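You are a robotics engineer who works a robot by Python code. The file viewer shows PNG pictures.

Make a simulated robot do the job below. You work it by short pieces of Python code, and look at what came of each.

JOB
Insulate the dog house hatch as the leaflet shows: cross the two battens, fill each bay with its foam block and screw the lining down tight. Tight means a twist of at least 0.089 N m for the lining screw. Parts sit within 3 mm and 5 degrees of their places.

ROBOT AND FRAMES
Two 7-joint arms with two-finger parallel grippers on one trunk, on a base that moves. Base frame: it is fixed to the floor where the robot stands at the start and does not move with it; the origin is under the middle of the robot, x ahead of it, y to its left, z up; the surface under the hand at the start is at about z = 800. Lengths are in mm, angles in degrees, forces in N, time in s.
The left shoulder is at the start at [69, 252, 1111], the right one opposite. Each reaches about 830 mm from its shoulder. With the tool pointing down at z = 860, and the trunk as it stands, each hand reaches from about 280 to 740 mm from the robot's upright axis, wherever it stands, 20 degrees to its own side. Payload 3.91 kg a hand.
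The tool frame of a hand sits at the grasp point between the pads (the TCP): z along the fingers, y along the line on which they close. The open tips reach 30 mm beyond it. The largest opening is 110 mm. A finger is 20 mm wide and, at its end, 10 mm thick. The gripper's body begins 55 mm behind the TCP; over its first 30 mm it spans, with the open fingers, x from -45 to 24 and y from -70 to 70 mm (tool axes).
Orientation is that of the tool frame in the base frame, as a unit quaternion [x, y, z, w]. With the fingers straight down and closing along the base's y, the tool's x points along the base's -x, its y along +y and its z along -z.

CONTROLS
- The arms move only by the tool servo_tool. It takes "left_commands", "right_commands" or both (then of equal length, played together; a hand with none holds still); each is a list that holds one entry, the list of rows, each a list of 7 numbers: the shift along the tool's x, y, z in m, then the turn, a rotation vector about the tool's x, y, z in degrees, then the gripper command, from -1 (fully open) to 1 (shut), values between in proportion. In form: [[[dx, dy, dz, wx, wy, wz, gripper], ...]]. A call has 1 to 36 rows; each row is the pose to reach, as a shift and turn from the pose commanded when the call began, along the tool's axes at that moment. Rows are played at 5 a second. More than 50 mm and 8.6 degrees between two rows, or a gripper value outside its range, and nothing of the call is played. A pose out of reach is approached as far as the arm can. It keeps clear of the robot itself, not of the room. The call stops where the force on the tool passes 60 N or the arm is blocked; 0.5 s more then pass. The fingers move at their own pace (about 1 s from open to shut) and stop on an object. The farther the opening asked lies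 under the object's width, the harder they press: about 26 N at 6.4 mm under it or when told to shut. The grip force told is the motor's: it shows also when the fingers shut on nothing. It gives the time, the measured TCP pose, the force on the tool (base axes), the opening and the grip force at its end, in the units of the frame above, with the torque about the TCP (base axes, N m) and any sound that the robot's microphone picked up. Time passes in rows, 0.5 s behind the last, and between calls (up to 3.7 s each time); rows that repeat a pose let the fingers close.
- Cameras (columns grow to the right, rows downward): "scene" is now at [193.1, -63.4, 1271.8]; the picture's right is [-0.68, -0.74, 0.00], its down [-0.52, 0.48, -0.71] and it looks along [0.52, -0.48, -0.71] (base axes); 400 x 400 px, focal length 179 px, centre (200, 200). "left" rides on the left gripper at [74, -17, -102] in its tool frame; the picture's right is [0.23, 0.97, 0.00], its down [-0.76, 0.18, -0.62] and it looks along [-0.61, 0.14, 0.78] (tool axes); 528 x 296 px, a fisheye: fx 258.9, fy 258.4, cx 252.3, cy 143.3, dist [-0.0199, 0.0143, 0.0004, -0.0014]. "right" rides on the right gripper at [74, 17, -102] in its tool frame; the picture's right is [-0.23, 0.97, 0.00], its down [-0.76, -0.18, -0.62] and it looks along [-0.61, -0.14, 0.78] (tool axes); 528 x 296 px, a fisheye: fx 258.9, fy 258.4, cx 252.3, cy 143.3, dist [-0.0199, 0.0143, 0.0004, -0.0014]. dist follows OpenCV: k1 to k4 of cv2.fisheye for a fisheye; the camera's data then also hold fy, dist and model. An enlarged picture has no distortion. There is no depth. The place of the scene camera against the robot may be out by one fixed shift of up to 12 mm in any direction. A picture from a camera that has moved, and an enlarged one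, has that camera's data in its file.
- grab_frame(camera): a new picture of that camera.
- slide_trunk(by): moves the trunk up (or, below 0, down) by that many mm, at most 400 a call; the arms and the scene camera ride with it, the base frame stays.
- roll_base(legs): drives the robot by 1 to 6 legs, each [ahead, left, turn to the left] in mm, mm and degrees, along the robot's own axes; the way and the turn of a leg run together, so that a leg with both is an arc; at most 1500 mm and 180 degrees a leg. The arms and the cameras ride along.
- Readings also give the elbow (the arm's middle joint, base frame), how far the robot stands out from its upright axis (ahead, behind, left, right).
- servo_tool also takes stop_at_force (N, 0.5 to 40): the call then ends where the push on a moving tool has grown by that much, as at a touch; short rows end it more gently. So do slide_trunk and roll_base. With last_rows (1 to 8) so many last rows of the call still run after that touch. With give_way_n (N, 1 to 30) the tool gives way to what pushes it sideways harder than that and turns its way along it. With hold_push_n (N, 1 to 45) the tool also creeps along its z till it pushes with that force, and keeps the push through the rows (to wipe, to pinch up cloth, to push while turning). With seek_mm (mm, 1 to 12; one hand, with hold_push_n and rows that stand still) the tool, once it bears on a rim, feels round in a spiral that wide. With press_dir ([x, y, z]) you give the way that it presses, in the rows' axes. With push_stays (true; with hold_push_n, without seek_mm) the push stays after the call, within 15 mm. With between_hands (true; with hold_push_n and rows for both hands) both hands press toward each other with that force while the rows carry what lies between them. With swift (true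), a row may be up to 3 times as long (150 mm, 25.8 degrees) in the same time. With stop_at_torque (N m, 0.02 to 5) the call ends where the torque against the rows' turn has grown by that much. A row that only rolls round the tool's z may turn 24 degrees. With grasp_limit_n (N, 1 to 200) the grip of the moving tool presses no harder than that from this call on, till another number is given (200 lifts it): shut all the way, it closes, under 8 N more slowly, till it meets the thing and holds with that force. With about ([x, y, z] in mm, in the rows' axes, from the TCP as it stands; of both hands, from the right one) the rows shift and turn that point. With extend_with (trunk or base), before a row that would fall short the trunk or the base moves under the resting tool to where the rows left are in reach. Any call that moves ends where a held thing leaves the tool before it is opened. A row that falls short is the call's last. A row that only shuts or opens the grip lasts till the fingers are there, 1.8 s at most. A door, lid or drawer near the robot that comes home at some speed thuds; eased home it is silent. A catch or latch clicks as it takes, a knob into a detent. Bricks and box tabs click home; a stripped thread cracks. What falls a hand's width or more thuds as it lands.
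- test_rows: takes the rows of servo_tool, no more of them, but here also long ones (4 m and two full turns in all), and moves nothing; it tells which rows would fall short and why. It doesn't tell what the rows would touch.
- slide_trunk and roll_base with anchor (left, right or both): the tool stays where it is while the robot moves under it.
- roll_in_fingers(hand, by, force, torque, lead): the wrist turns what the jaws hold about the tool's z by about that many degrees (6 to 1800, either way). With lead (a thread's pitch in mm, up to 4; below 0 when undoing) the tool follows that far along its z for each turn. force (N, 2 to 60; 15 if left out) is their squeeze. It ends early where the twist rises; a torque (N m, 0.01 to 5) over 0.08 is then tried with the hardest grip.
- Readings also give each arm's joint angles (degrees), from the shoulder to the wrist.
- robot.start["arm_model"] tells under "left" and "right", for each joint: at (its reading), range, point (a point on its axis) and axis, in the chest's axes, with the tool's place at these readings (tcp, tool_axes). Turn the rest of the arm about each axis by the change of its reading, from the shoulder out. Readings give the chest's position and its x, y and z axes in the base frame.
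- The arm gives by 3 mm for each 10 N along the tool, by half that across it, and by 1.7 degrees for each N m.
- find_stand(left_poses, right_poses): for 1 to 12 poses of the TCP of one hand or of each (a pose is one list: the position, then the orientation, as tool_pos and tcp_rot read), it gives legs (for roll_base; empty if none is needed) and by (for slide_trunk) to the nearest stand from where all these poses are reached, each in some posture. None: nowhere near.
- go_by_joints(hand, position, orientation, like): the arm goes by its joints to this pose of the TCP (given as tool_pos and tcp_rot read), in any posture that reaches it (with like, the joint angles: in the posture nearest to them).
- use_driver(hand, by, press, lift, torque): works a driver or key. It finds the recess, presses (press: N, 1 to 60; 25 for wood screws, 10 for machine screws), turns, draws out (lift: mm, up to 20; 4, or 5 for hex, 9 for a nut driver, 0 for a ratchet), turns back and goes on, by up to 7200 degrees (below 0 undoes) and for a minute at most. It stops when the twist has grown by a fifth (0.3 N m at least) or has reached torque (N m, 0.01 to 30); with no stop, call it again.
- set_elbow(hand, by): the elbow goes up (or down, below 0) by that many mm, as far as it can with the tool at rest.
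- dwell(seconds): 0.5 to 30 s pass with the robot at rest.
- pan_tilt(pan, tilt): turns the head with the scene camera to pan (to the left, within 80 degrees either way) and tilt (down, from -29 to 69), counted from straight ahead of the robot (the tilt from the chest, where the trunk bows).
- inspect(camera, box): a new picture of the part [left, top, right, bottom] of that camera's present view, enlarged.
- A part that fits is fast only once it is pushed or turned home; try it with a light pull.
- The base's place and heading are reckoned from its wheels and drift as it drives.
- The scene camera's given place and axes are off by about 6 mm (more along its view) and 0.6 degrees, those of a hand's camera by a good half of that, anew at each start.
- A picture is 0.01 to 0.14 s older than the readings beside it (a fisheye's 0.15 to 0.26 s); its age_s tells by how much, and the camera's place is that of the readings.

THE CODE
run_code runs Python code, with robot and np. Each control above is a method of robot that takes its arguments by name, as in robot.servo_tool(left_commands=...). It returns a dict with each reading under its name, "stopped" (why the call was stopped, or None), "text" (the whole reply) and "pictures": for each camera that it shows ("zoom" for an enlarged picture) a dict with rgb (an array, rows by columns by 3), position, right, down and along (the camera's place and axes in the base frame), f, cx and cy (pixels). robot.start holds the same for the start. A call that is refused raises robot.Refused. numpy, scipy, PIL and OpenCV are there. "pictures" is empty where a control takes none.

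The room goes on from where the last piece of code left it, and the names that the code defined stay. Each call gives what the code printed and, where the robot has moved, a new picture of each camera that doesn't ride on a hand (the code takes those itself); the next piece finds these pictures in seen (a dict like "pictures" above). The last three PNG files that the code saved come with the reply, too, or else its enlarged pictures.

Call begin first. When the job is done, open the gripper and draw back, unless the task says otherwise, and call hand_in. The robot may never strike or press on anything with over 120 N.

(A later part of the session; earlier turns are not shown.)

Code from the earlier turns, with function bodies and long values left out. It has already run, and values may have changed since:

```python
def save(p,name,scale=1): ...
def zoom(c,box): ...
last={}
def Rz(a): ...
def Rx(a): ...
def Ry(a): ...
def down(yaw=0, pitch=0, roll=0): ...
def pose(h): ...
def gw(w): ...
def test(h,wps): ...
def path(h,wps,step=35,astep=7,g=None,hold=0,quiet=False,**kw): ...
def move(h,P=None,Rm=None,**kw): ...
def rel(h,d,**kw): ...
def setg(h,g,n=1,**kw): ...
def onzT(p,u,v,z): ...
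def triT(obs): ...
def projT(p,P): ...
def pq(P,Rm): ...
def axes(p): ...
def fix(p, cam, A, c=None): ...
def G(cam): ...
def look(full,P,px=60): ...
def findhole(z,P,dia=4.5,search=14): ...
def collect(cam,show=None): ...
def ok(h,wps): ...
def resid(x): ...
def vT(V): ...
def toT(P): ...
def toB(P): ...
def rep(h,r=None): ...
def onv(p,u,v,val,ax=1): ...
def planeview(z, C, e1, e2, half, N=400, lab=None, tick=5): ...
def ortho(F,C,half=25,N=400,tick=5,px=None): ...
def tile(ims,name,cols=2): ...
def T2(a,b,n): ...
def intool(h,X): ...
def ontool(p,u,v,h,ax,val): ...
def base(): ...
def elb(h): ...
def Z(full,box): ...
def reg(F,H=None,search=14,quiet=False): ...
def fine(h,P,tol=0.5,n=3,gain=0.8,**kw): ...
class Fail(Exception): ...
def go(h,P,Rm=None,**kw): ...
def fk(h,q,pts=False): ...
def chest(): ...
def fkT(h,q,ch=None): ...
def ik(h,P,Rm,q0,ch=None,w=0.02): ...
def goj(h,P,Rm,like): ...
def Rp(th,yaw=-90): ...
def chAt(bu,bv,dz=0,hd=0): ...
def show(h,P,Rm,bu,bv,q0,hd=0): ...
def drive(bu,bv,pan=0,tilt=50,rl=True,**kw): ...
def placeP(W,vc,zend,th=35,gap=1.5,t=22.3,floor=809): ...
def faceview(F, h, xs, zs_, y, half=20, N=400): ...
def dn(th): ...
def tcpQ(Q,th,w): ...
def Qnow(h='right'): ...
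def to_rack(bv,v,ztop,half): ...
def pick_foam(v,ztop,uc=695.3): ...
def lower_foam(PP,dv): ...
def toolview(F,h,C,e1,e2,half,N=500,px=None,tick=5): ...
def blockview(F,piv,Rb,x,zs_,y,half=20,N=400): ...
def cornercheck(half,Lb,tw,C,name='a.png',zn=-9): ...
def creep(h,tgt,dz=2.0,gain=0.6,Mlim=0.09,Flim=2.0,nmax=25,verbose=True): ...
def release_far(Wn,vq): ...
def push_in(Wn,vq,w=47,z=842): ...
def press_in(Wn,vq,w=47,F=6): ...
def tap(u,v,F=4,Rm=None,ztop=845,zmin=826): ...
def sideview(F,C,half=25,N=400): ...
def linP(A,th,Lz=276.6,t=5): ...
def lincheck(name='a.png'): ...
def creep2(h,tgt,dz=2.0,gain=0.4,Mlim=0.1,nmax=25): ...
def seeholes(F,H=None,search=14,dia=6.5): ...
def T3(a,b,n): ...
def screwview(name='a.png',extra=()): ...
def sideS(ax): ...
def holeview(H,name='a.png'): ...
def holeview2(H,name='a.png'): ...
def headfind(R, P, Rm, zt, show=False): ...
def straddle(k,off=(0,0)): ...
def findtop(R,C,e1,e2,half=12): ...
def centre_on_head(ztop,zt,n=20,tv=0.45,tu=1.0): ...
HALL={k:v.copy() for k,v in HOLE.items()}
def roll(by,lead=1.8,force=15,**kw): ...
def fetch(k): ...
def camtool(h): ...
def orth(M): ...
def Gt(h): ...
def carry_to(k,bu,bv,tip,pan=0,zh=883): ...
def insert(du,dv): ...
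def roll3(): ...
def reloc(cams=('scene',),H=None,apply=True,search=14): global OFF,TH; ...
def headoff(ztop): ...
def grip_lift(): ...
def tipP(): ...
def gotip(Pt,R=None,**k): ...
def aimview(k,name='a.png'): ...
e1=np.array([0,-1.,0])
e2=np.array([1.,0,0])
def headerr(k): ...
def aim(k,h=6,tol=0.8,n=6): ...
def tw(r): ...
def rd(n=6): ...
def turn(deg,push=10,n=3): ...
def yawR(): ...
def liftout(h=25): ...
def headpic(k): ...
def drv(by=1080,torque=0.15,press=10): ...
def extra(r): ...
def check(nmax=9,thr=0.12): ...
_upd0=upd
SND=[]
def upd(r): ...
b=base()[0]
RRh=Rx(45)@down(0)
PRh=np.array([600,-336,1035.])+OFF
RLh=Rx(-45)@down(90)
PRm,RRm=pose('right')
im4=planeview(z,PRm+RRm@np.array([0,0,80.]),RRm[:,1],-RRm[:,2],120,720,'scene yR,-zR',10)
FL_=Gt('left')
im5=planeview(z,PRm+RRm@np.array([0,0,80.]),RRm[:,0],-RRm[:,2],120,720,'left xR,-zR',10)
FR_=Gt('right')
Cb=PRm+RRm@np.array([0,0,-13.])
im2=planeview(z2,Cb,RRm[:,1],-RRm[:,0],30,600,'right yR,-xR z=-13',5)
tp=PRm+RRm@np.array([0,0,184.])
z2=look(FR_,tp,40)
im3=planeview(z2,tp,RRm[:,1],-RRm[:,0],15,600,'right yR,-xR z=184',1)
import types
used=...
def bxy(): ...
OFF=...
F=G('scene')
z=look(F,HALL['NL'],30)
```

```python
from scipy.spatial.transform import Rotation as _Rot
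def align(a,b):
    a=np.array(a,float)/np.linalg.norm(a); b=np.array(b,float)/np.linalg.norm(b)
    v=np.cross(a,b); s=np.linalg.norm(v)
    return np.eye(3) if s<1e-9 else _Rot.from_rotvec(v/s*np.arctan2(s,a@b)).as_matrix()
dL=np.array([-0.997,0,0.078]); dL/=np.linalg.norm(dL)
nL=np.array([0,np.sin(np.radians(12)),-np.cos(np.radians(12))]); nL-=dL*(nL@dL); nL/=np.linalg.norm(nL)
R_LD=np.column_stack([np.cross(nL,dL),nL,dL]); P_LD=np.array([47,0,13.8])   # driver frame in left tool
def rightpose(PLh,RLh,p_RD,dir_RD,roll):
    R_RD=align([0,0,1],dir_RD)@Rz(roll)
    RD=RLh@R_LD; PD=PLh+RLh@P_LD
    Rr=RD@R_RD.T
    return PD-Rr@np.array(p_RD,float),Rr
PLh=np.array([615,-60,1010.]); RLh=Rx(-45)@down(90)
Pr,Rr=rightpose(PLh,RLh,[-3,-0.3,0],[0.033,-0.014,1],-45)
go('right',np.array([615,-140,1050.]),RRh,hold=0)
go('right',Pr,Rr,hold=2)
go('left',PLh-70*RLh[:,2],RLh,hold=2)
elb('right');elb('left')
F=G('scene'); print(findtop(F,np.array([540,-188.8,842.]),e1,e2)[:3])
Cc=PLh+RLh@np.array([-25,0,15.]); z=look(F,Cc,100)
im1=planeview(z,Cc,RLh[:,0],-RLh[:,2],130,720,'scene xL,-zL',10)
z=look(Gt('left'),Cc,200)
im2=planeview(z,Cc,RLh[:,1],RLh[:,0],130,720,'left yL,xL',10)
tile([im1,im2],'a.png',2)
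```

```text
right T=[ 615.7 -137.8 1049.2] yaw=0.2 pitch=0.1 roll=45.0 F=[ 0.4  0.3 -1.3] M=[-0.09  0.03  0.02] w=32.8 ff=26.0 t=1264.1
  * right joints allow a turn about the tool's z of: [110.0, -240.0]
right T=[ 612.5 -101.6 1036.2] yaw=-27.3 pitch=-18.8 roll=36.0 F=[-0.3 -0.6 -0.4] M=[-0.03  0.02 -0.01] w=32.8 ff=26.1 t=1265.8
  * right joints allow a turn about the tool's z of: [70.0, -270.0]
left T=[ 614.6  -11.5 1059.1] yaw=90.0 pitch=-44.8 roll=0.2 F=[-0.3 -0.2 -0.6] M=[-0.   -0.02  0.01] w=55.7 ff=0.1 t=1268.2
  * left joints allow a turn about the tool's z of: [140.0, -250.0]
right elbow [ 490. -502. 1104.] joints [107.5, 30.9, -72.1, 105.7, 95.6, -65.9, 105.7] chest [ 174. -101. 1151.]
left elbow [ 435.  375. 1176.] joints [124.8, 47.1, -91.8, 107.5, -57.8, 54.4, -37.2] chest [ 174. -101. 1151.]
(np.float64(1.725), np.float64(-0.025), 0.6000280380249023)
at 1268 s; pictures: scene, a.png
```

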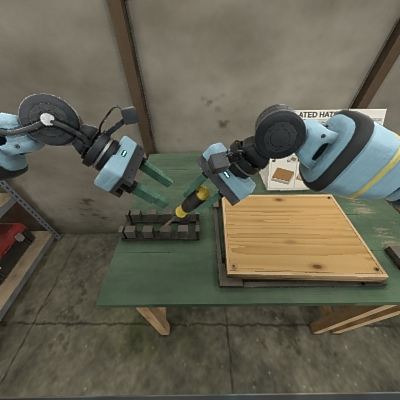

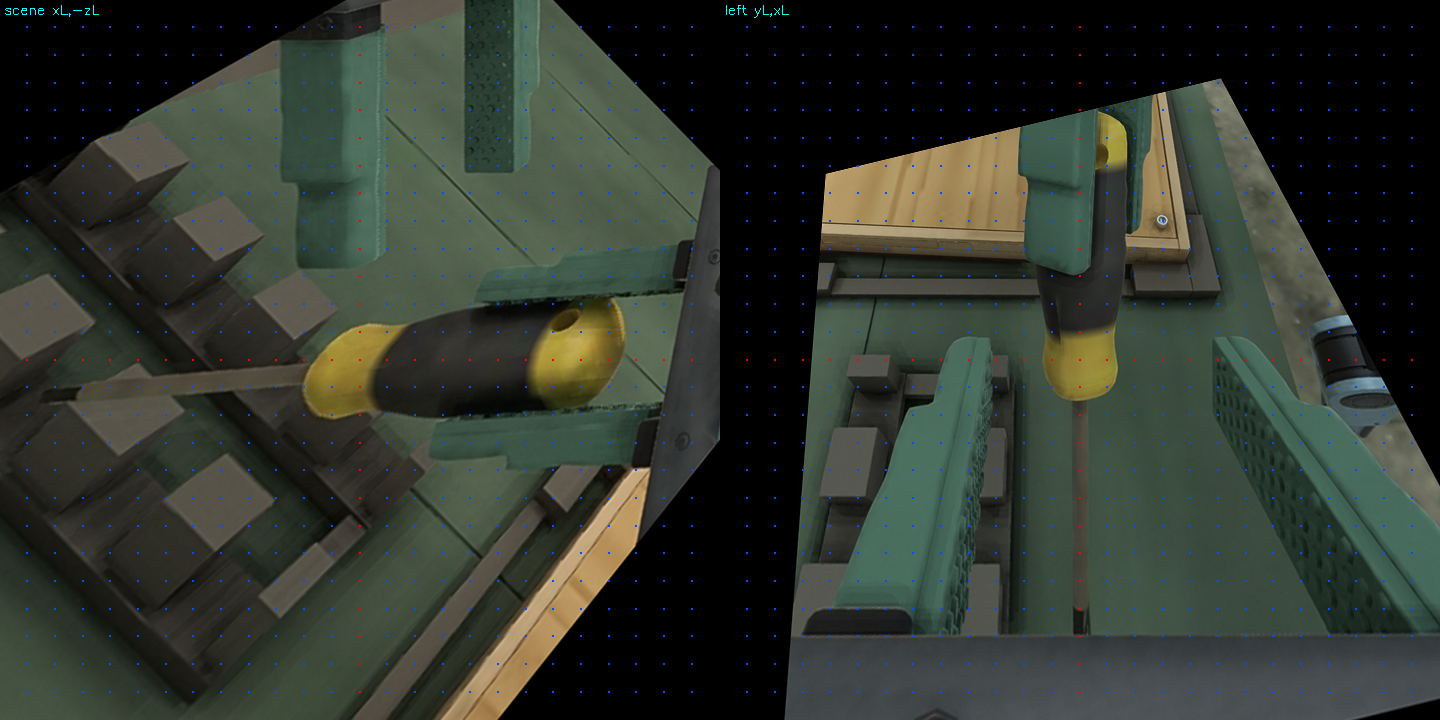

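```python
PLg=PLh-3*RLh[:,0]
go('left',PLg,RLh,hold=2,stop_at_force=6)
setg('left',gw(36),n=2,grasp_limit_n=200)
setg('left',1,n=3,grasp_limit_n=200)
rep('right')
F=G('scene'); z=look(F,Cc,100); save(z,'z.png',2); save(Gt('left'),'l.png',2)
```

```text
left T=[ 615.5  -56.4 1011.4] yaw=89.9 pitch=-45.0 roll=-0.4 F=[-0.1 -0.  -0.2] M=[ 0.02 -0.    0.01] w=55.7 ff=0.1 t=1271.7
  * left joints allow a turn about the tool's z of: [140.0, -260.0]
left T=[ 615.7  -56.4 1011.2] yaw=89.9 pitch=-45.0 roll=-0.4 F=[-0.1 -0.   0.2] M=[0.04 0.01 0.01] w=35.8 ff=0.0 t=1272.5
  * left joints allow a turn about the tool's z of: [140.0, -260.0]
left T=[ 615.7  -56.5 1011.2] yaw=89.7 pitch=-45.1 roll=-0.4 F=[ 0.1  0.3 -0.8] M=[0.01 0.   0.  ] w=31.3 ff=25.6 t=1273.5
  * left joints allow a turn about the tool's z of: [140.0, -260.0]
right T=[ 612.2 -102.  1036.6] yaw=-27.3 pitch=-18.9 roll=36.0 F=[-0.7  1.1 -1.1] M=[-0.04 -0.01  0.03] w=32.8 ff=25.5 t=1273.5
at 1274 s; pictures: scene, z.png, l.png
```

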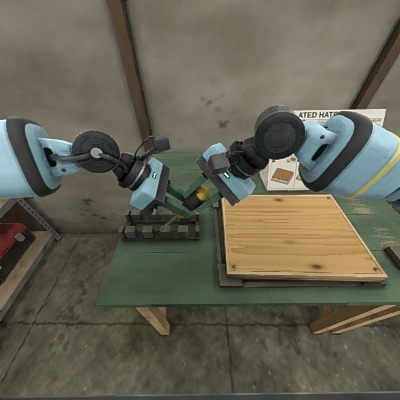

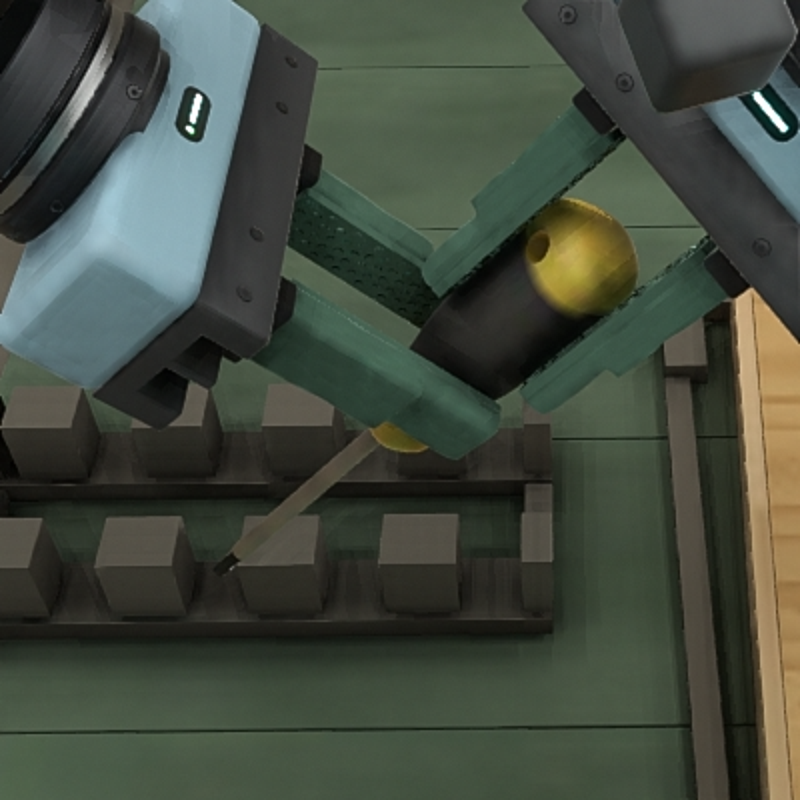

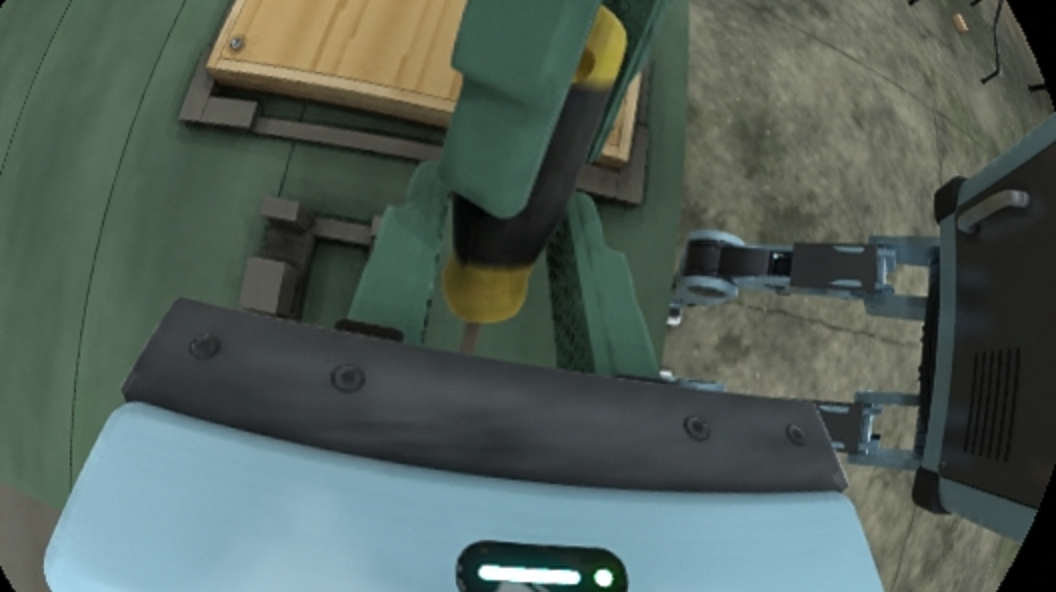

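```python
setg('right',gw(52),n=3)
PRm,RRm=pose('right')
go('right',PRm-80*RRm[:,2],RRm,hold=1,stop_at_force=8)
rep('left')
go('right',[520,-330,1060],down(0),hold=0,quiet=True)
go('left',[580,110,1060],down(90),hold=0)
drive(180,-370,0,48,rl=False)
print(base()); rep('right'); elb('right'); rep('left')
F=G('scene'); save(F,'s.png',2)
```

```text
right T=[ 612.2 -101.9 1036.7] yaw=-27.3 pitch=-18.9 roll=36.0 F=[0.2 0.8 0. ] M=[ 0.03 -0.05  0.  ] w=51.6 ff=0.0 t=1274.5
  * right joints allow a turn about the tool's z of: [70.0, -270.0]
right T=[ 608.4 -153.1 1098. ] yaw=-27.3 pitch=-18.9 roll=36.0 F=[-0.4  0.  -0.5] M=[-0.01 -0.04  0.02] w=51.6 ff=0.0 t=1278.3
  * right joints allow a turn about the tool's z of: [70.0, -270.0]
left T=[ 615.7  -56.5 1010.9] yaw=89.7 pitch=-45.1 roll=-0.4 F=[-0.2 -0.2  0.8] M=[-0.01 -0.01 -0.02] w=31.3 ff=25.5 t=1278.3
left T=[ 577.7  105.7 1057.3] yaw=90.2 pitch=-0.1 roll=-0.1 F=[-0.4  0.  -0.4] M=[-0.01 -0.02  0.02] w=31.3 ff=26.0 t=1282.2
  * left joints allow a turn about the tool's z of: [150.0, -210.0]
base (array([ 177.7, -367.9]), np.float64(0.27))
(array([ 177.7, -367.9]), np.float64(0.27))
right T=[ 570.9 -597.8 1056.6] yaw=0.2 pitch=-0.2 roll=0.1 F=[ 1.  -0.3 -0.4] M=[-0.02 -0.02  0.01] w=51.6 ff=0.1 t=1286.5
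right elbow [ 459. -872. 1159.] joints [118.7, 54.2, -72.3, 125.6, 103.2, -105.1, 73.4] chest [ 223. -369. 1151.]
left T=[ 626.9 -158.5 1058.2] yaw=90.5 pitch=-0.3 roll=-0.2 F=[ 0.2  0.4 -0.9] M=[-0.01  0.03 -0.01] w=31.3 ff=25.8 t=1286.5
at 1286 s; pictures: scene, s.png
```

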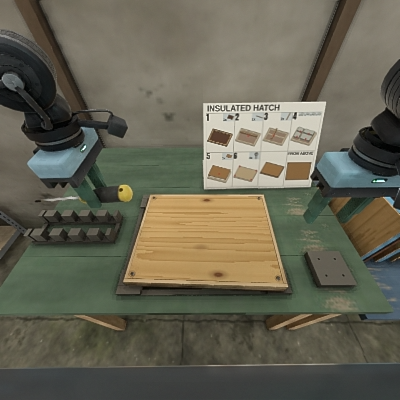

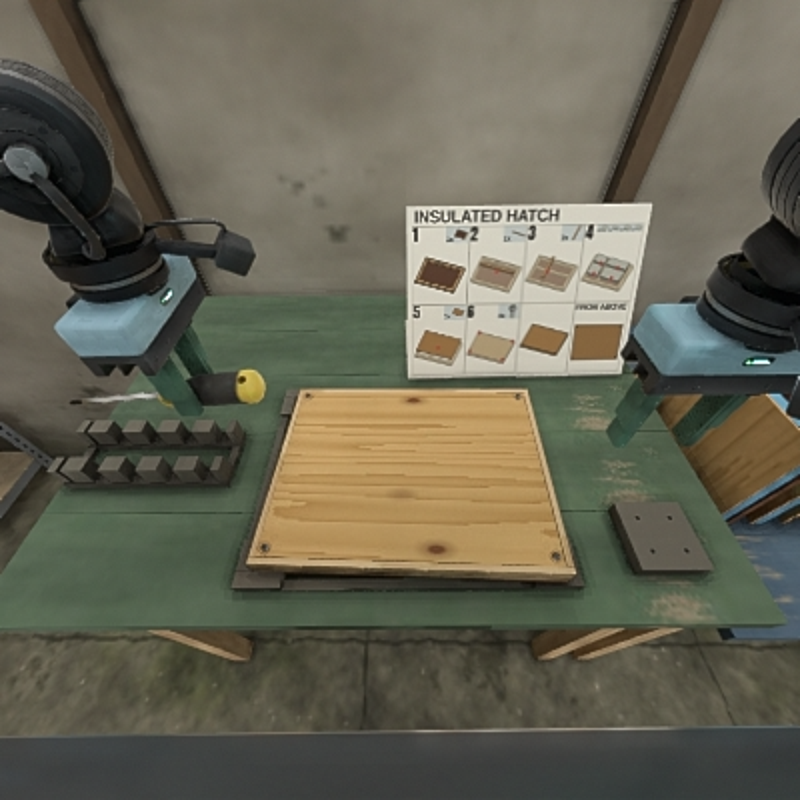

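```python
go('right',[640,-590,1000],down(90),g=1,hold=2); elb('right')
F=G('scene'); FR_=Gt('right'); save(FR_,'r.png',2)
ims=[]
for C_ in (np.array([800,-570,850.]),np.array([520,-550,850.])):
    for P_,px in ((F,40),(FR_,110)):
        z=look(P_,C_,px); ims.append(planeview(z,C_,e1,e2,50,600,'z=850',10))
tile(ims,'a.png',2)
```

```text
right T=[ 639.3 -590.6 1001.5] yaw=89.9 pitch=-0.3 roll=0.4 F=[-0.1 -0.1 -0.3] M=[-0.05 -0.03 -0.02] w=0.1 ff=19.8 t=1289.5
  * right joints allow a turn about the tool's z of: [190.0, -140.0]
right elbow [ 488. -848. 1122.] joints [109.5, 48.1, -73.0, 113.2, 90.6, -103.0, -25.2] chest [ 223. -369. 1152.]
at 1290 s; pictures: scene, r.png, a.png
```

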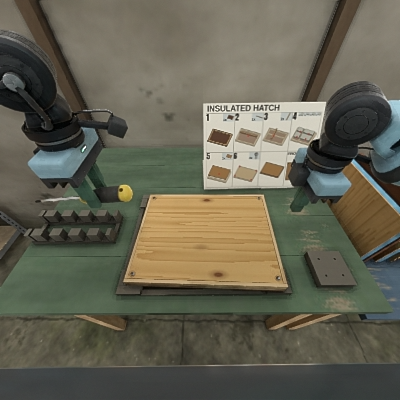

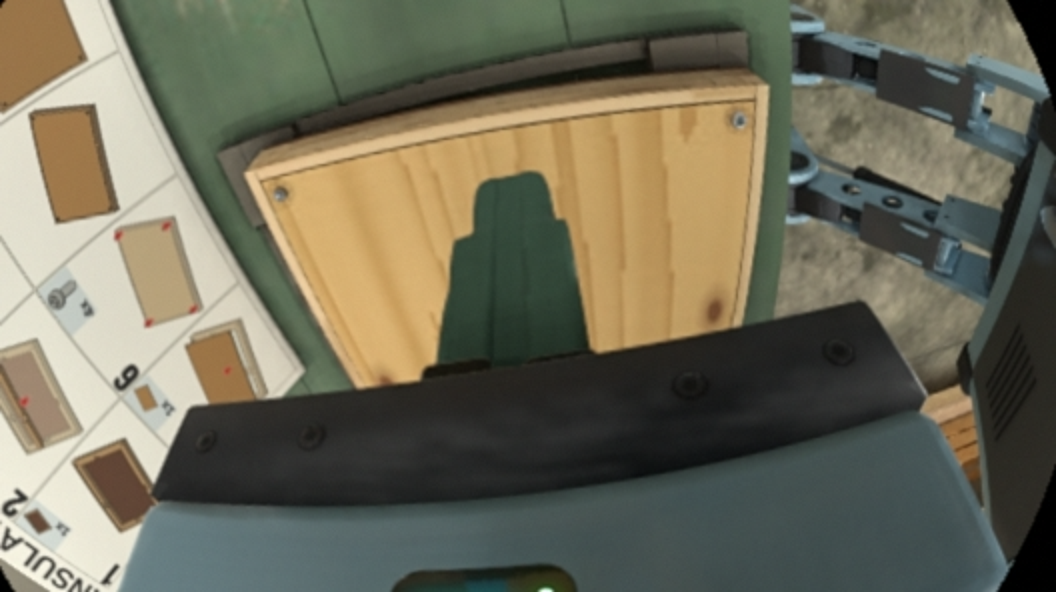

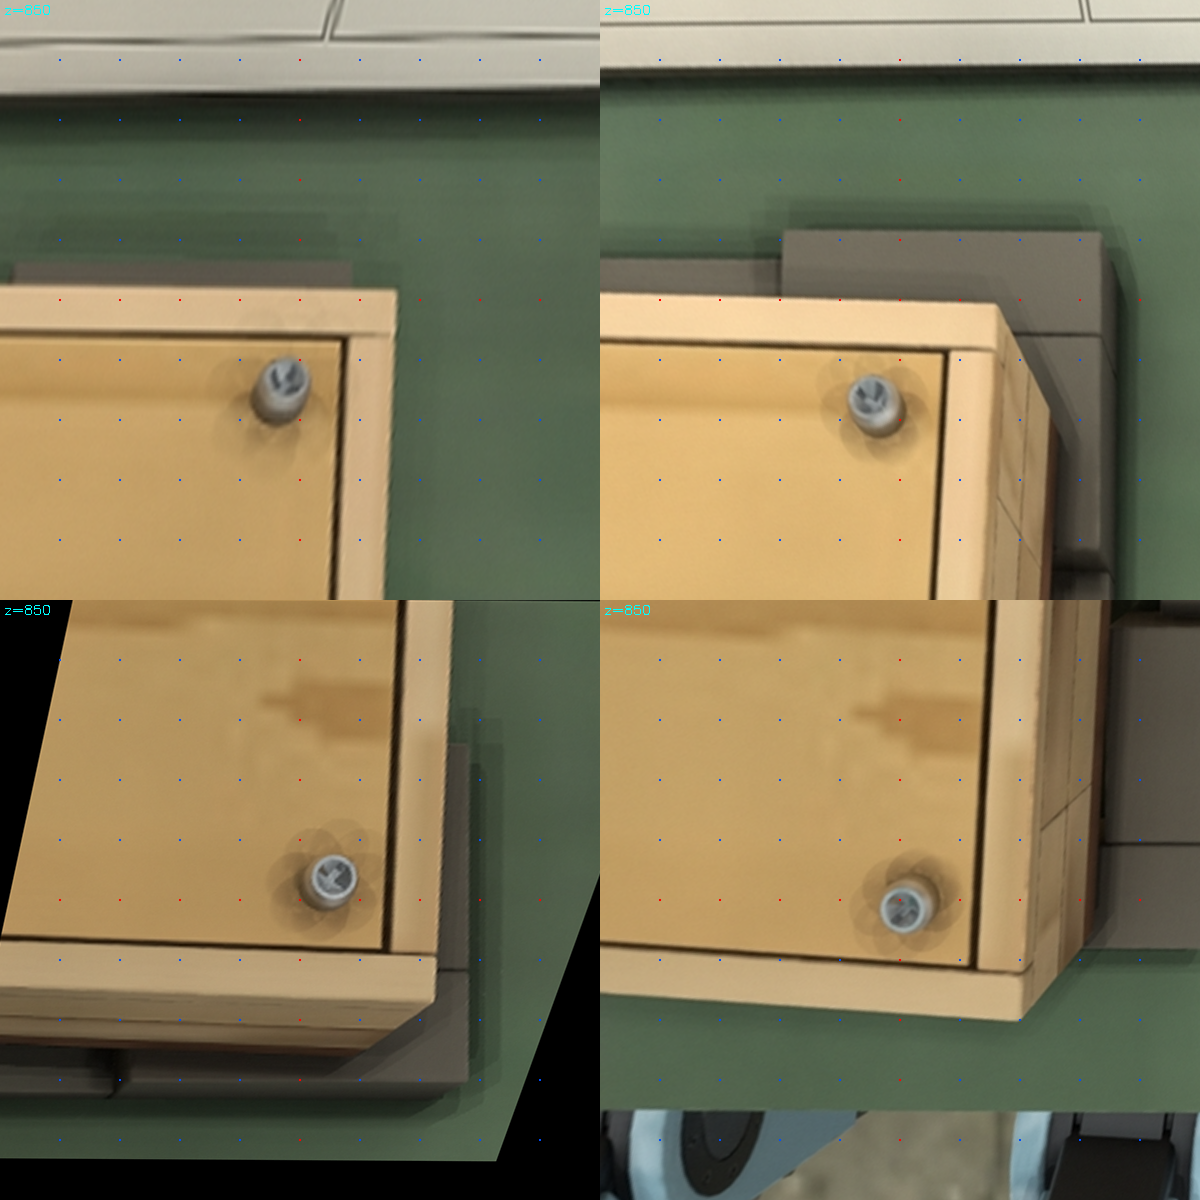

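```python
go('right',[735,-608,960],down(90),hold=0); 
r=robot.set_elbow(hand='right',by=120); upd(r); elb('right')
go('right',[735,-608,900],down(90),hold=1,stop_at_force=6); elb('right')
go('right',[735,-608,862],down(90),hold=2,stop_at_force=5); elb('right')
FR_=Gt('right'); save(FR_,'r.png',2)
F=G('scene'); z=look(F,np.array([735,-590,850.]),60); save(z,'z.png',2)
```

```text
right T=[ 733.1 -606.6  957.6] yaw=90.2 pitch=0.2 roll=-0.3 F=[ 0.1  0.3 -0.3] M=[-0.03 -0.    0.03] w=0.1 ff=19.3 t=1290.9
  * right joints allow a turn about the tool's z of: [210.0, -130.0]
right elbow [ 508. -820. 1165.] joints [122.6, 42.0, -97.3, 91.1, 94.3, -86.3, -41.2] chest [ 224. -369. 1149.]
right T=[ 738.2 -609.6  902.6] yaw=90.2 pitch=0.2 roll=0.1 F=[0.2 0.1 0.2] M=[ 0.01 -0.03  0.01] w=0.1 ff=19.7 t=1295.3
  * right joints allow a turn about the tool's z of: [210.0, -130.0]
right elbow [ 514. -815. 1134.] joints [116.7, 41.2, -98.4, 89.1, 90.6, -81.8, -42.1] chest [ 224. -369. 1149.]
right T=[ 733.8 -609.1  860.8] yaw=89.7 pitch=0.2 roll=-0.3 F=[ 0.7 -0.4 -1. ] M=[ 0.01 -0.01  0.  ] w=0.1 ff=19.8 t=1297.6
  * right joints allow a turn about the tool's z of: [210.0, -130.0]
right elbow [ 513. -816. 1121.] joints [114.0, 40.9, -101.2, 89.1, 88.2, -76.8, -40.8] chest [ 224. -368. 1147.]
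at 1298 s; pictures: scene, r.png, z.png
```

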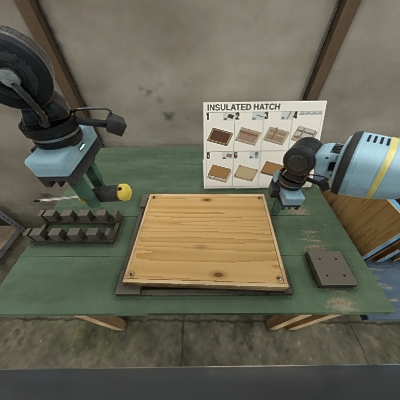

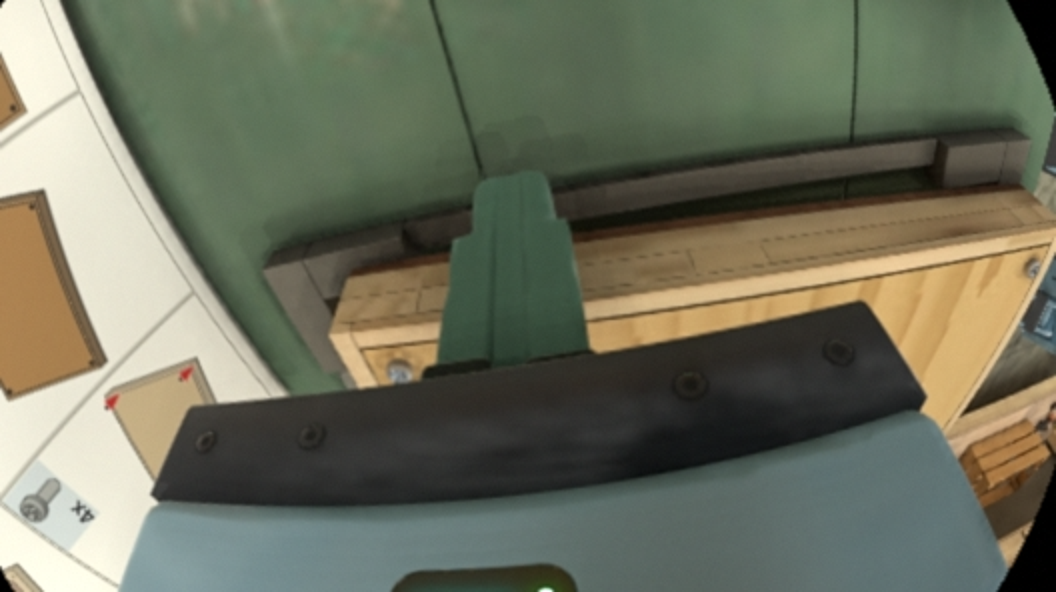

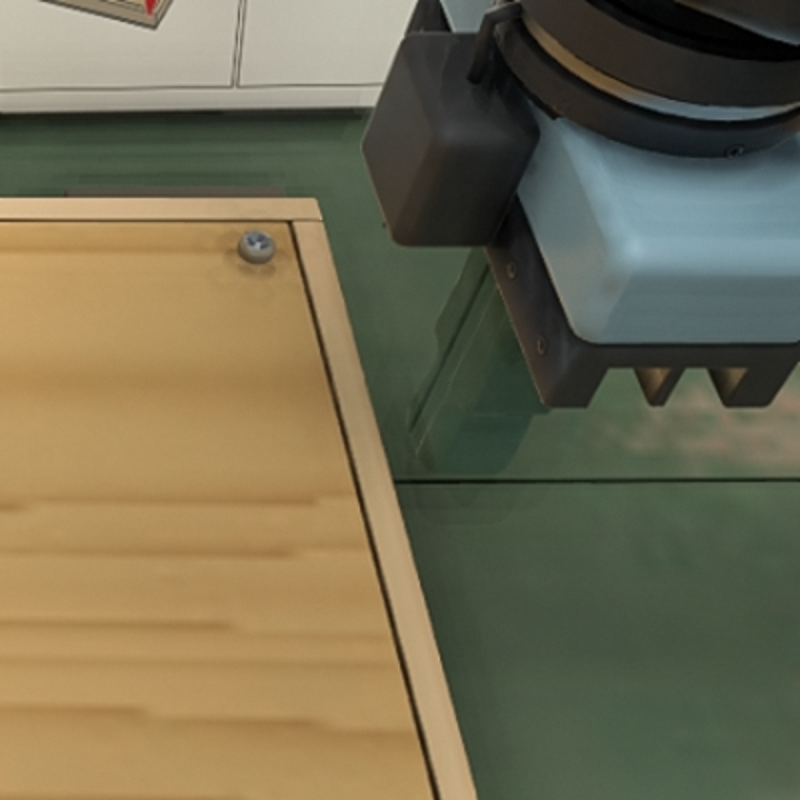

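```python
for v_ in (-596,-591,-587):
    go('right',[735,v_,862],down(90),hold=1,stop_at_force=18)
FR_=Gt('right'); save(FR_,'r.png',2)
F=G('scene'); save(F,'s.png',2)
```

```text
right T=[ 735.3 -596.2  861.3] yaw=90.2 pitch=-0.3 roll=0.4 F=[ 0.2 -0.2 -0.4] M=[0.01 0.02 0.01] w=0.1 ff=20.1 t=1298.7
  * right joints allow a turn about the tool's z of: [210.0, -130.0]
right T=[ 735.8 -593.3  861.4] yaw=89.5 pitch=-0.2 roll=-0.1 F=[-0.6 -4.3  0.5] M=[-0.14  0.01 -0.01] w=0.1 ff=20.2 t=1299.3
  * right joints allow a turn about the tool's z of: [210.0, -130.0]
right T=[ 736.3 -591.9  863.5] yaw=89.7 pitch=-0.7 roll=-0.2 F=[  2.7 -11.5  -0.6] M=[-0.33 -0.04 -0.06] w=0.1 ff=19.6 t=1299.9
  * right joints allow a turn about the tool's z of: [210.0, -130.0]
at 1300 s; pictures: scene, r.png, s.png
```

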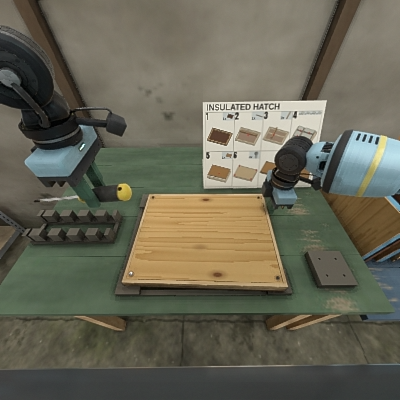

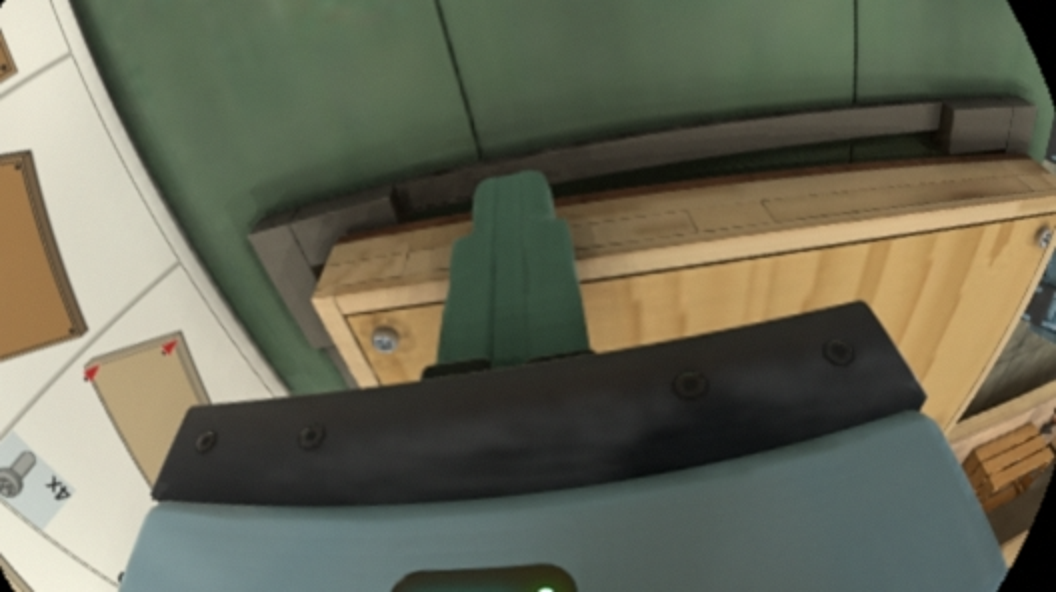

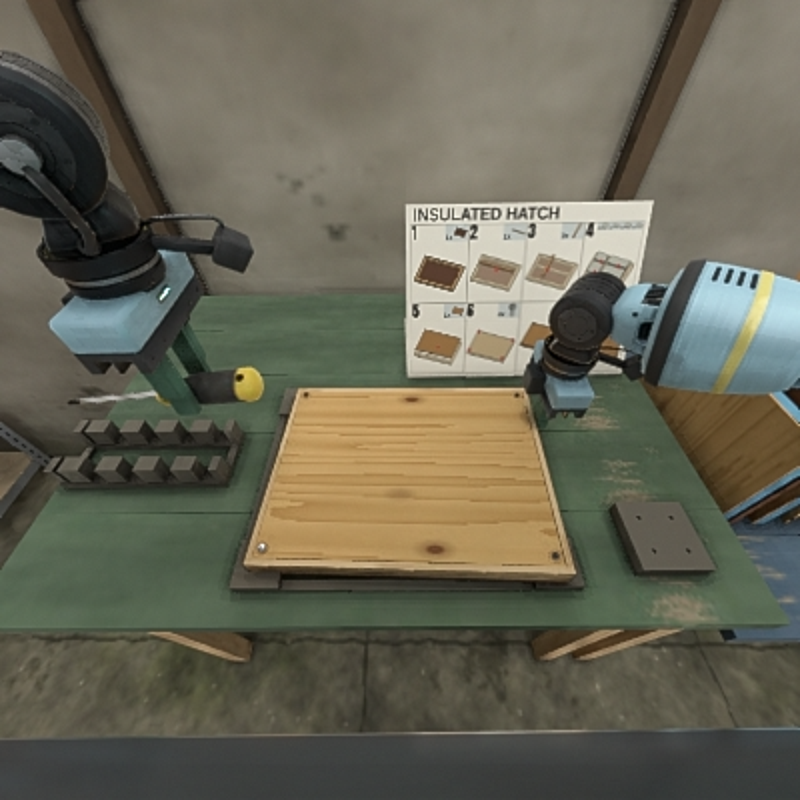

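```python
for du,dv in ((6,6),(6,6)):
    P_=pose('right')[0]
    go('right',[P_[0]+du,P_[1]+dv,862],down(90),hold=1,stop_at_force=18)
FR_=Gt('right'); save(FR_,'r.png',2)
F=G('scene'); save(F,'s.png',2)
```

```text
right T=[ 740.4 -582.5  859.1] yaw=90.5 pitch=0.1 roll=0.3 F=[ 0.3 -8.2 -1.9] M=[-0.25 -0.02 -0.04] w=0.1 ff=19.3 t=1300.9
  * right joints allow a turn about the tool's z of: [210.0, -130.0]
right T=[ 743.  -583.7  861.3] yaw=90.1 pitch=-0.7 roll=0.6 F=[ -5.  -20.4  -2.9] M=[-0.54  0.13  0.04] w=0.1 ff=19.4 t=1301.7
  * right joints allow a turn about the tool's z of: [210.0, -130.0]
at 1302 s; pictures: scene, r.png, s.png
```

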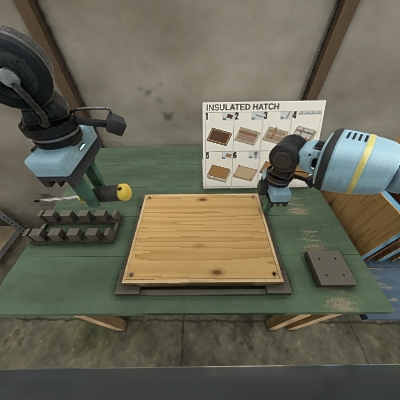

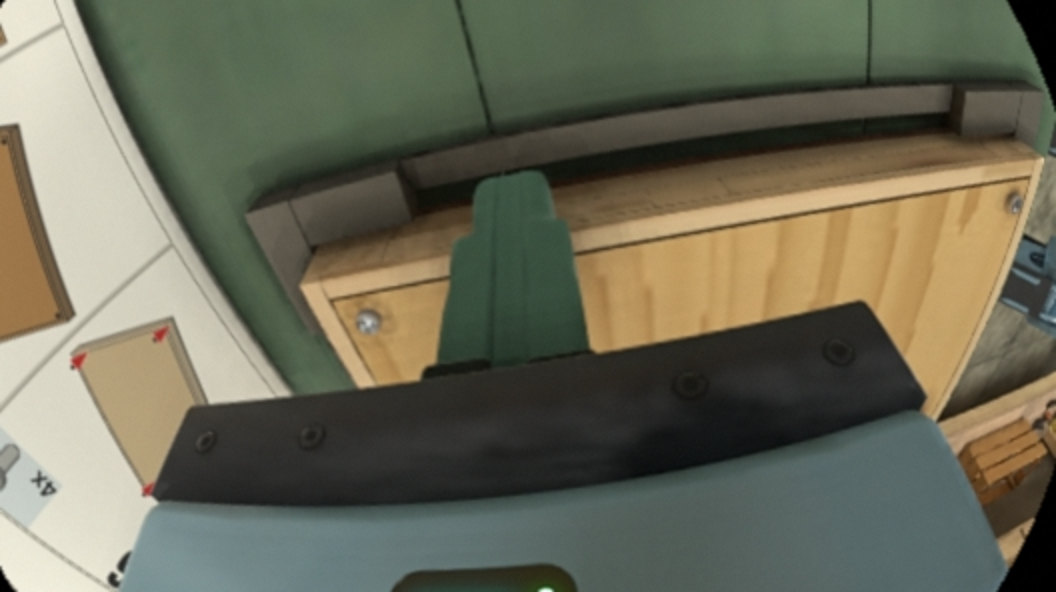

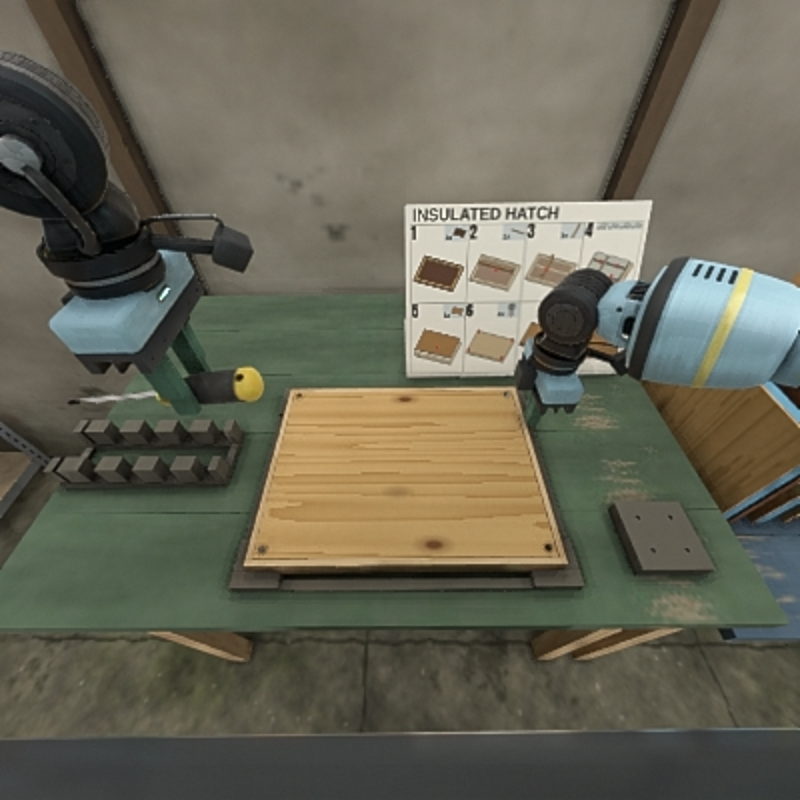

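```python
P_=pose('right')[0]
go('right',[P_[0],P_[1]-14,862],down(90),hold=1,stop_at_force=25)
go('right',[660,-600,1000],down(90),hold=1); elb('right')
reloc()
F=G('scene'); FR_=Gt('right'); FL_=Gt('left')
ims=[]
for k in ('FL','FR','NL','NR'):
    z=look(F,HALL[k],30); ims.append(planeview(z,HALL[k],e1,e2,45,450,k+' scene',10))
for k in ('FR','NR'):
    z=look(FR_,HALL[k],110); ims.append(planeview(z,HALL[k],e1,e2,45,450,k+' right',10))
tile([ims[0],ims[1],ims[4],ims[2],ims[3],ims[5]],'a.png',3)
save(FR_,'r.png',2)
```

```text
right T=[ 743.8 -585.1  864.8] yaw=90.2 pitch=1.4 roll=-0.6 F=[-0.4 -0.6  0.2] M=[ 0.03 -0.02 -0.01] w=0.1 ff=18.9 t=1302.9
  * right joints allow a turn about the tool's z of: [210.0, -130.0]
right T=[ 661.3 -602.1 1000.6] yaw=89.9 pitch=0.1 roll=-0.2 F=[-1.   0.6  0.1] M=[ 0.01  0.04 -0.01] w=0.1 ff=19.7 t=1304.5
  * right joints allow a turn about the tool's z of: [200.0, -140.0]
right elbow [ 480. -850. 1183.] joints [126.7, 49.2, -94.5, 108.8, 97.4, -90.8, -30.4] chest [ 224. -368. 1149.]
NL head -2.1 -3.9 0.76; FL head -2.3 -4.3 0.26; FR head -2.2 -3.3 0.35; NR head -2.3 -3.4 0.69; dth 0.013 shift [-2.17 -3.53]
at 1305 s; pictures: scene, a.png, r.png
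```

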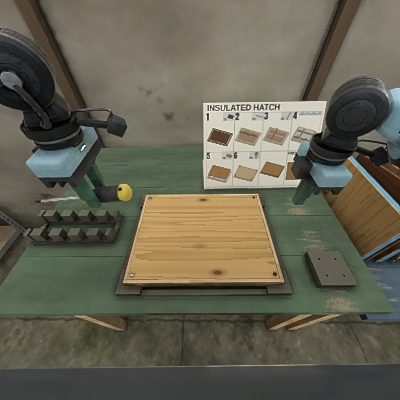

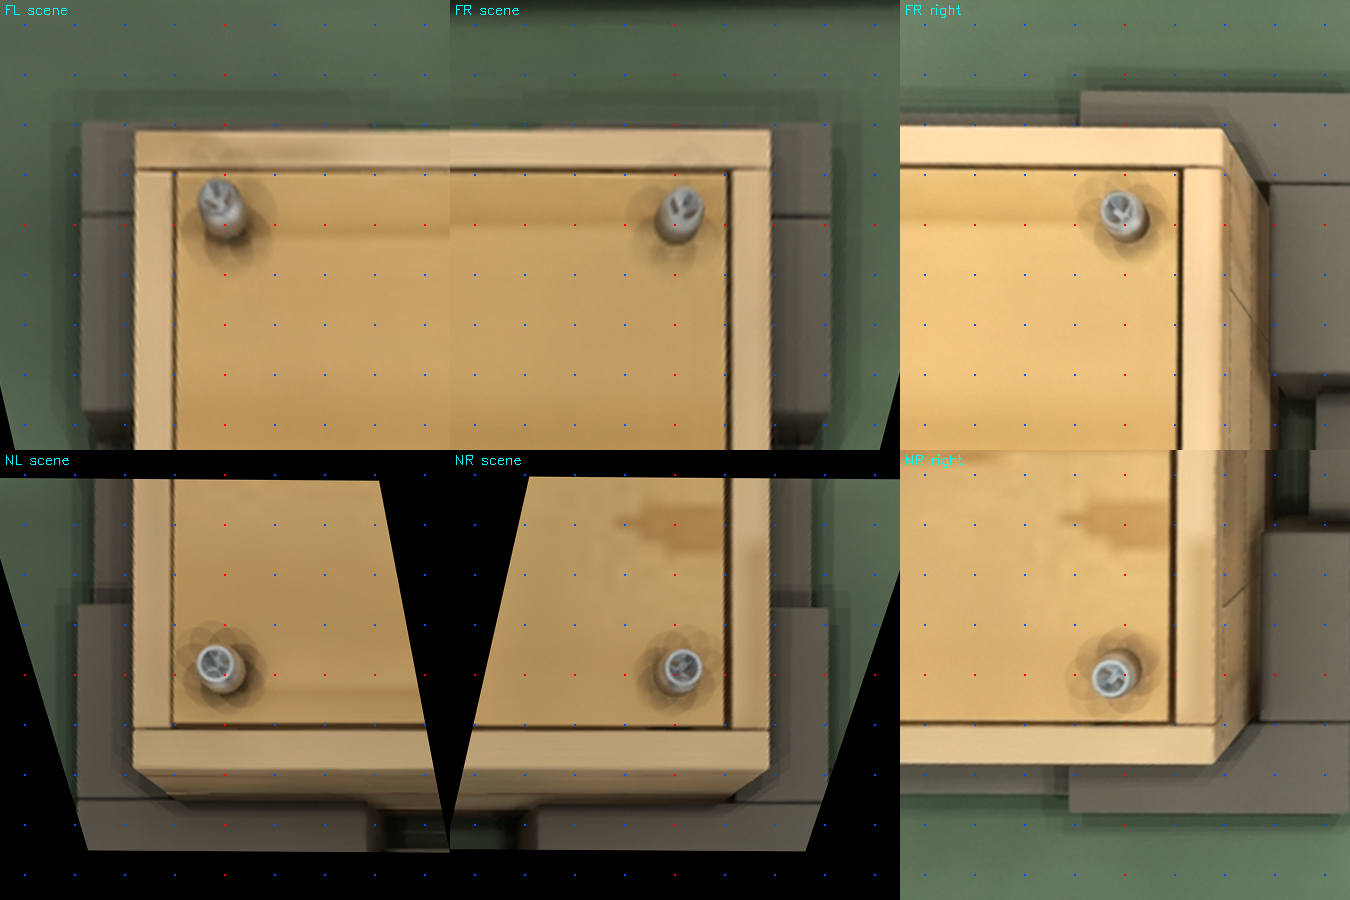

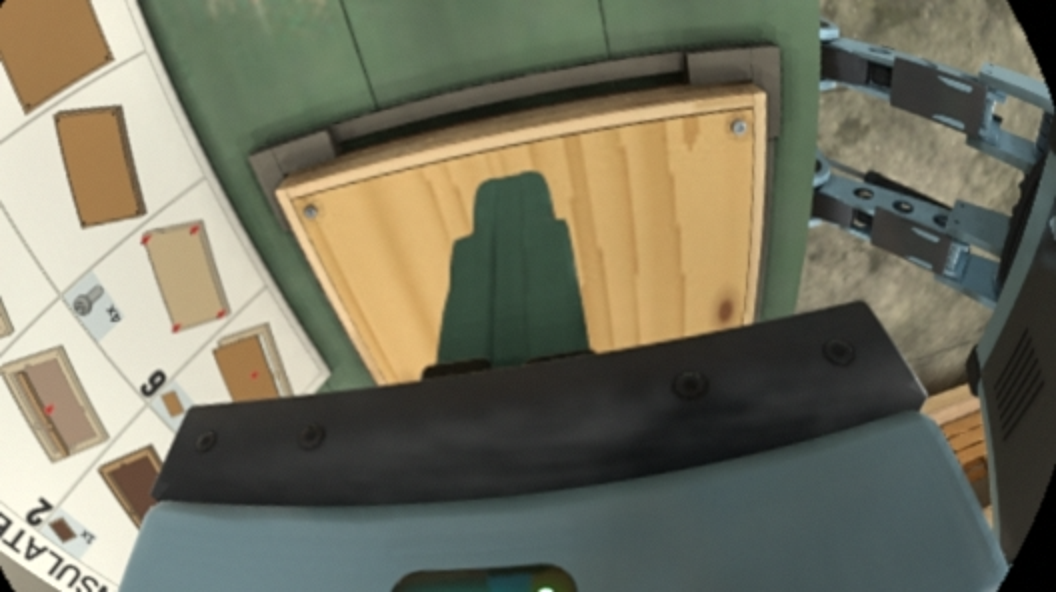

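```python
PLh=np.array([655,-304,1010.])
go('right',[600,-560,1100],down(0),g=gw(52),hold=0,quiet=True)
go('left',PLh,RLh,hold=2)
PLm,RLm=pose('left')
Cc=PLm+RLm@np.array([-25,0,15.]); F=G('scene'); z=look(F,Cc,90)
im1=planeview(z,Cc,RLm[:,0],-RLm[:,2],130,800,'scene xL,-zL',10)
R_LD2=R_LD@align([0,0,1],[-0.0165,0,1]); P_LD2=P_LD+R_LD@np.array([-0.5,0,0])
RR3=RLm@R_LD2; PR3=PLm+RLm@P_LD2
go('right',PR3-90*RR3[:,2],RR3,hold=2)
Cb=PLm+RLm@np.array([60,0,13.]); z2=look(Gt('right'),Cb,60)
im2=planeview(z2,Cb,RLm[:,1],-RLm[:,2],40,800,'right yL,-zL',5)
tile([im1,im2],'a.png',2)
```

```text
left T=[ 657.4 -301.8 1011.4] yaw=90.2 pitch=-45.0 roll=0.4 F=[-0.7 -0.3 -1.3] M=[ 0.04 -0.04  0.02] w=31.3 ff=25.9 t=1309.7
  * left joints allow a turn about the tool's z of: [140.0, -260.0]
right T=[ 658.2 -405.6 1102.4] yaw=8.4 pitch=8.2 roll=40.1 F=[-0.5  0.4  0.2] M=[ 0.01  0.02 -0.05] w=52.3 ff=0.0 t=1311.7
  * right joints allow a turn about the tool's z of: [150.0, -230.0]
at 1312 s; pictures: scene, a.png
```

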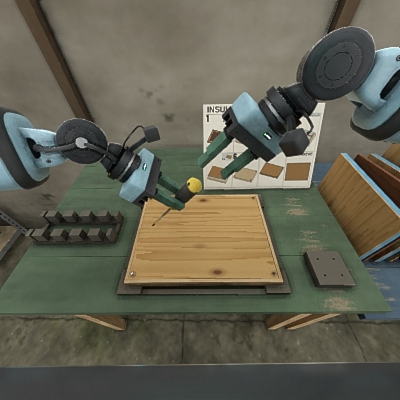

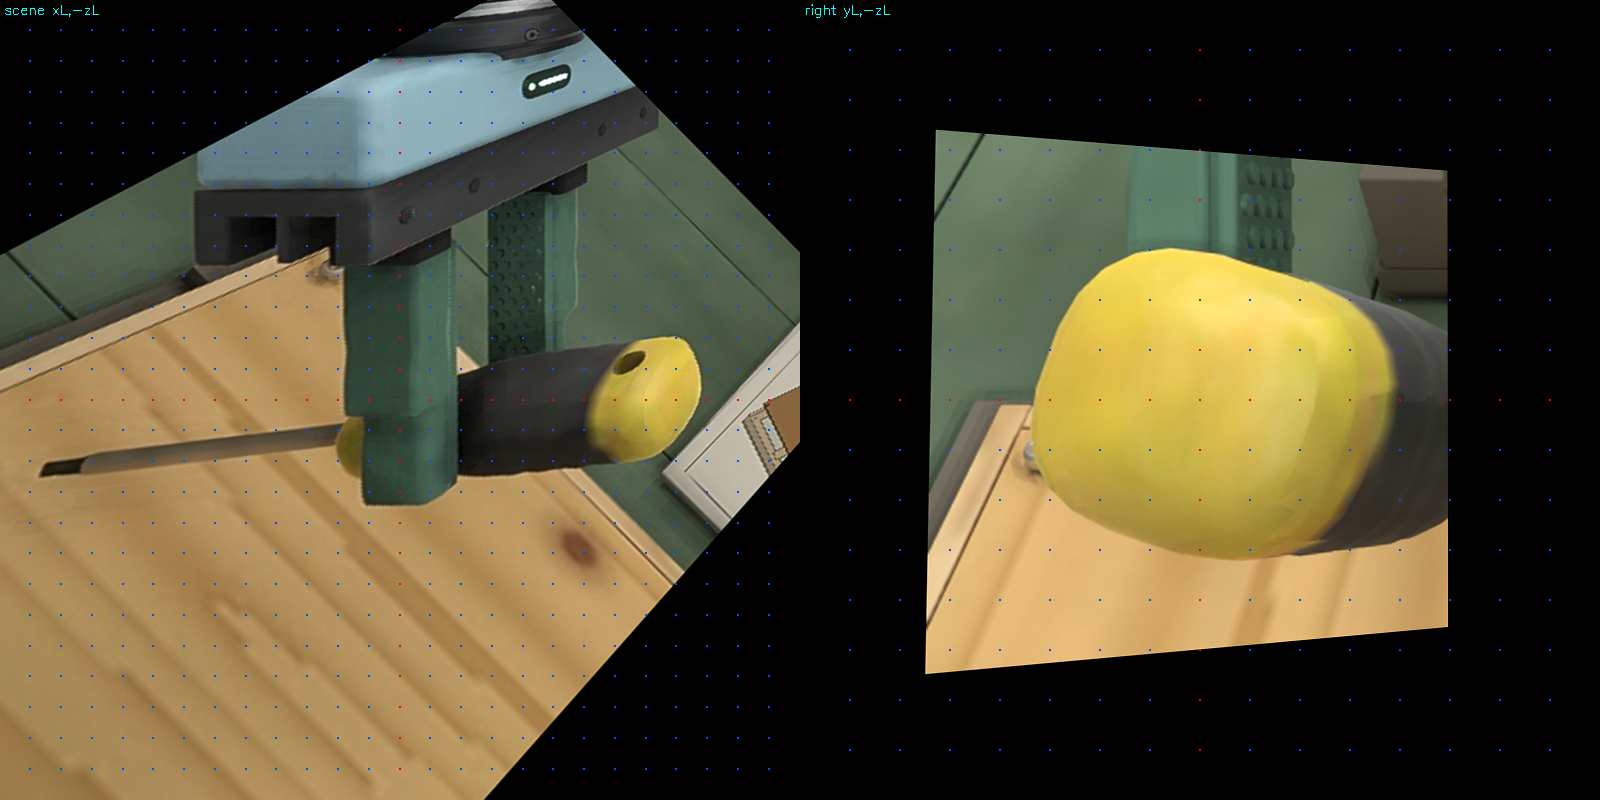

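```python
def LD(tilt,roll,z47,y47=0,ytilt=0):
    d_=np.array([-np.cos(np.radians(tilt)),np.sin(np.radians(ytilt)),np.sin(np.radians(tilt))]); d_/=np.linalg.norm(d_)
    n_=np.array([0,np.sin(np.radians(roll)),-np.cos(np.radians(roll))]); n_-=d_*(n_@d_); n_/=np.linalg.norm(n_)
    return np.array([46,y47,z47]),np.column_stack([np.cross(n_,d_),n_,d_])
P_LD3,R_LD3=LD(6.2,19,15.0,0,0.3)
RR3=RLm@R_LD3; PR3=PLm+RLm@P_LD3
go('right',PR3-60*RR3[:,2],RR3,hold=1,quiet=True)
go('right',PR3,RR3,hold=2,stop_at_force=6)
fine('right',PR3)
def gripviews():
    PRm,RRm=pose('right')
    FR_=Gt('right'); Cb=PRm+RRm@np.array([0,0,-13.]); z2=look(FR_,Cb,100)
    im2=planeview(z2,Cb,RRm[:,1],-RRm[:,0],30,600,'right yR,-xR z=-13',5)
    tp=PRm+RRm@np.array([0,0,184.]); z2=look(FR_,tp,40)
    im3=planeview(z2,tp,RRm[:,1],-RRm[:,0],15,600,'right yR,-xR z=184',1)
    F=G('scene'); z=look(F,PRm+80*RRm[:,2],100)
    im4=planeview(z,PRm+RRm@np.array([0,0,80.]),RRm[:,1],-RRm[:,2],120,600,'scene yR,-zR',10)
    tile([im2,im3,im4],'a.png',3)
gripviews()
```

```text
right T=[ 659.1 -343.6 1034.8] yaw=15.3 pitch=11.5 roll=37.2 F=[ 0.9 -0.9 -0.9] M=[-0.01 -0.   -0.01] w=52.3 ff=0.0 t=1315.8
  * right joints allow a turn about the tool's z of: [160.0, -220.0]
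right T=[ 657.9 -345.8 1033.1] yaw=15.4 pitch=11.4 roll=37.2 F=[-0.4  0.4  0.1] M=[ 0.04 -0.   -0.04] w=52.3 ff=0.1 t=1317.4
at 1317 s; pictures: scene, a.png
```

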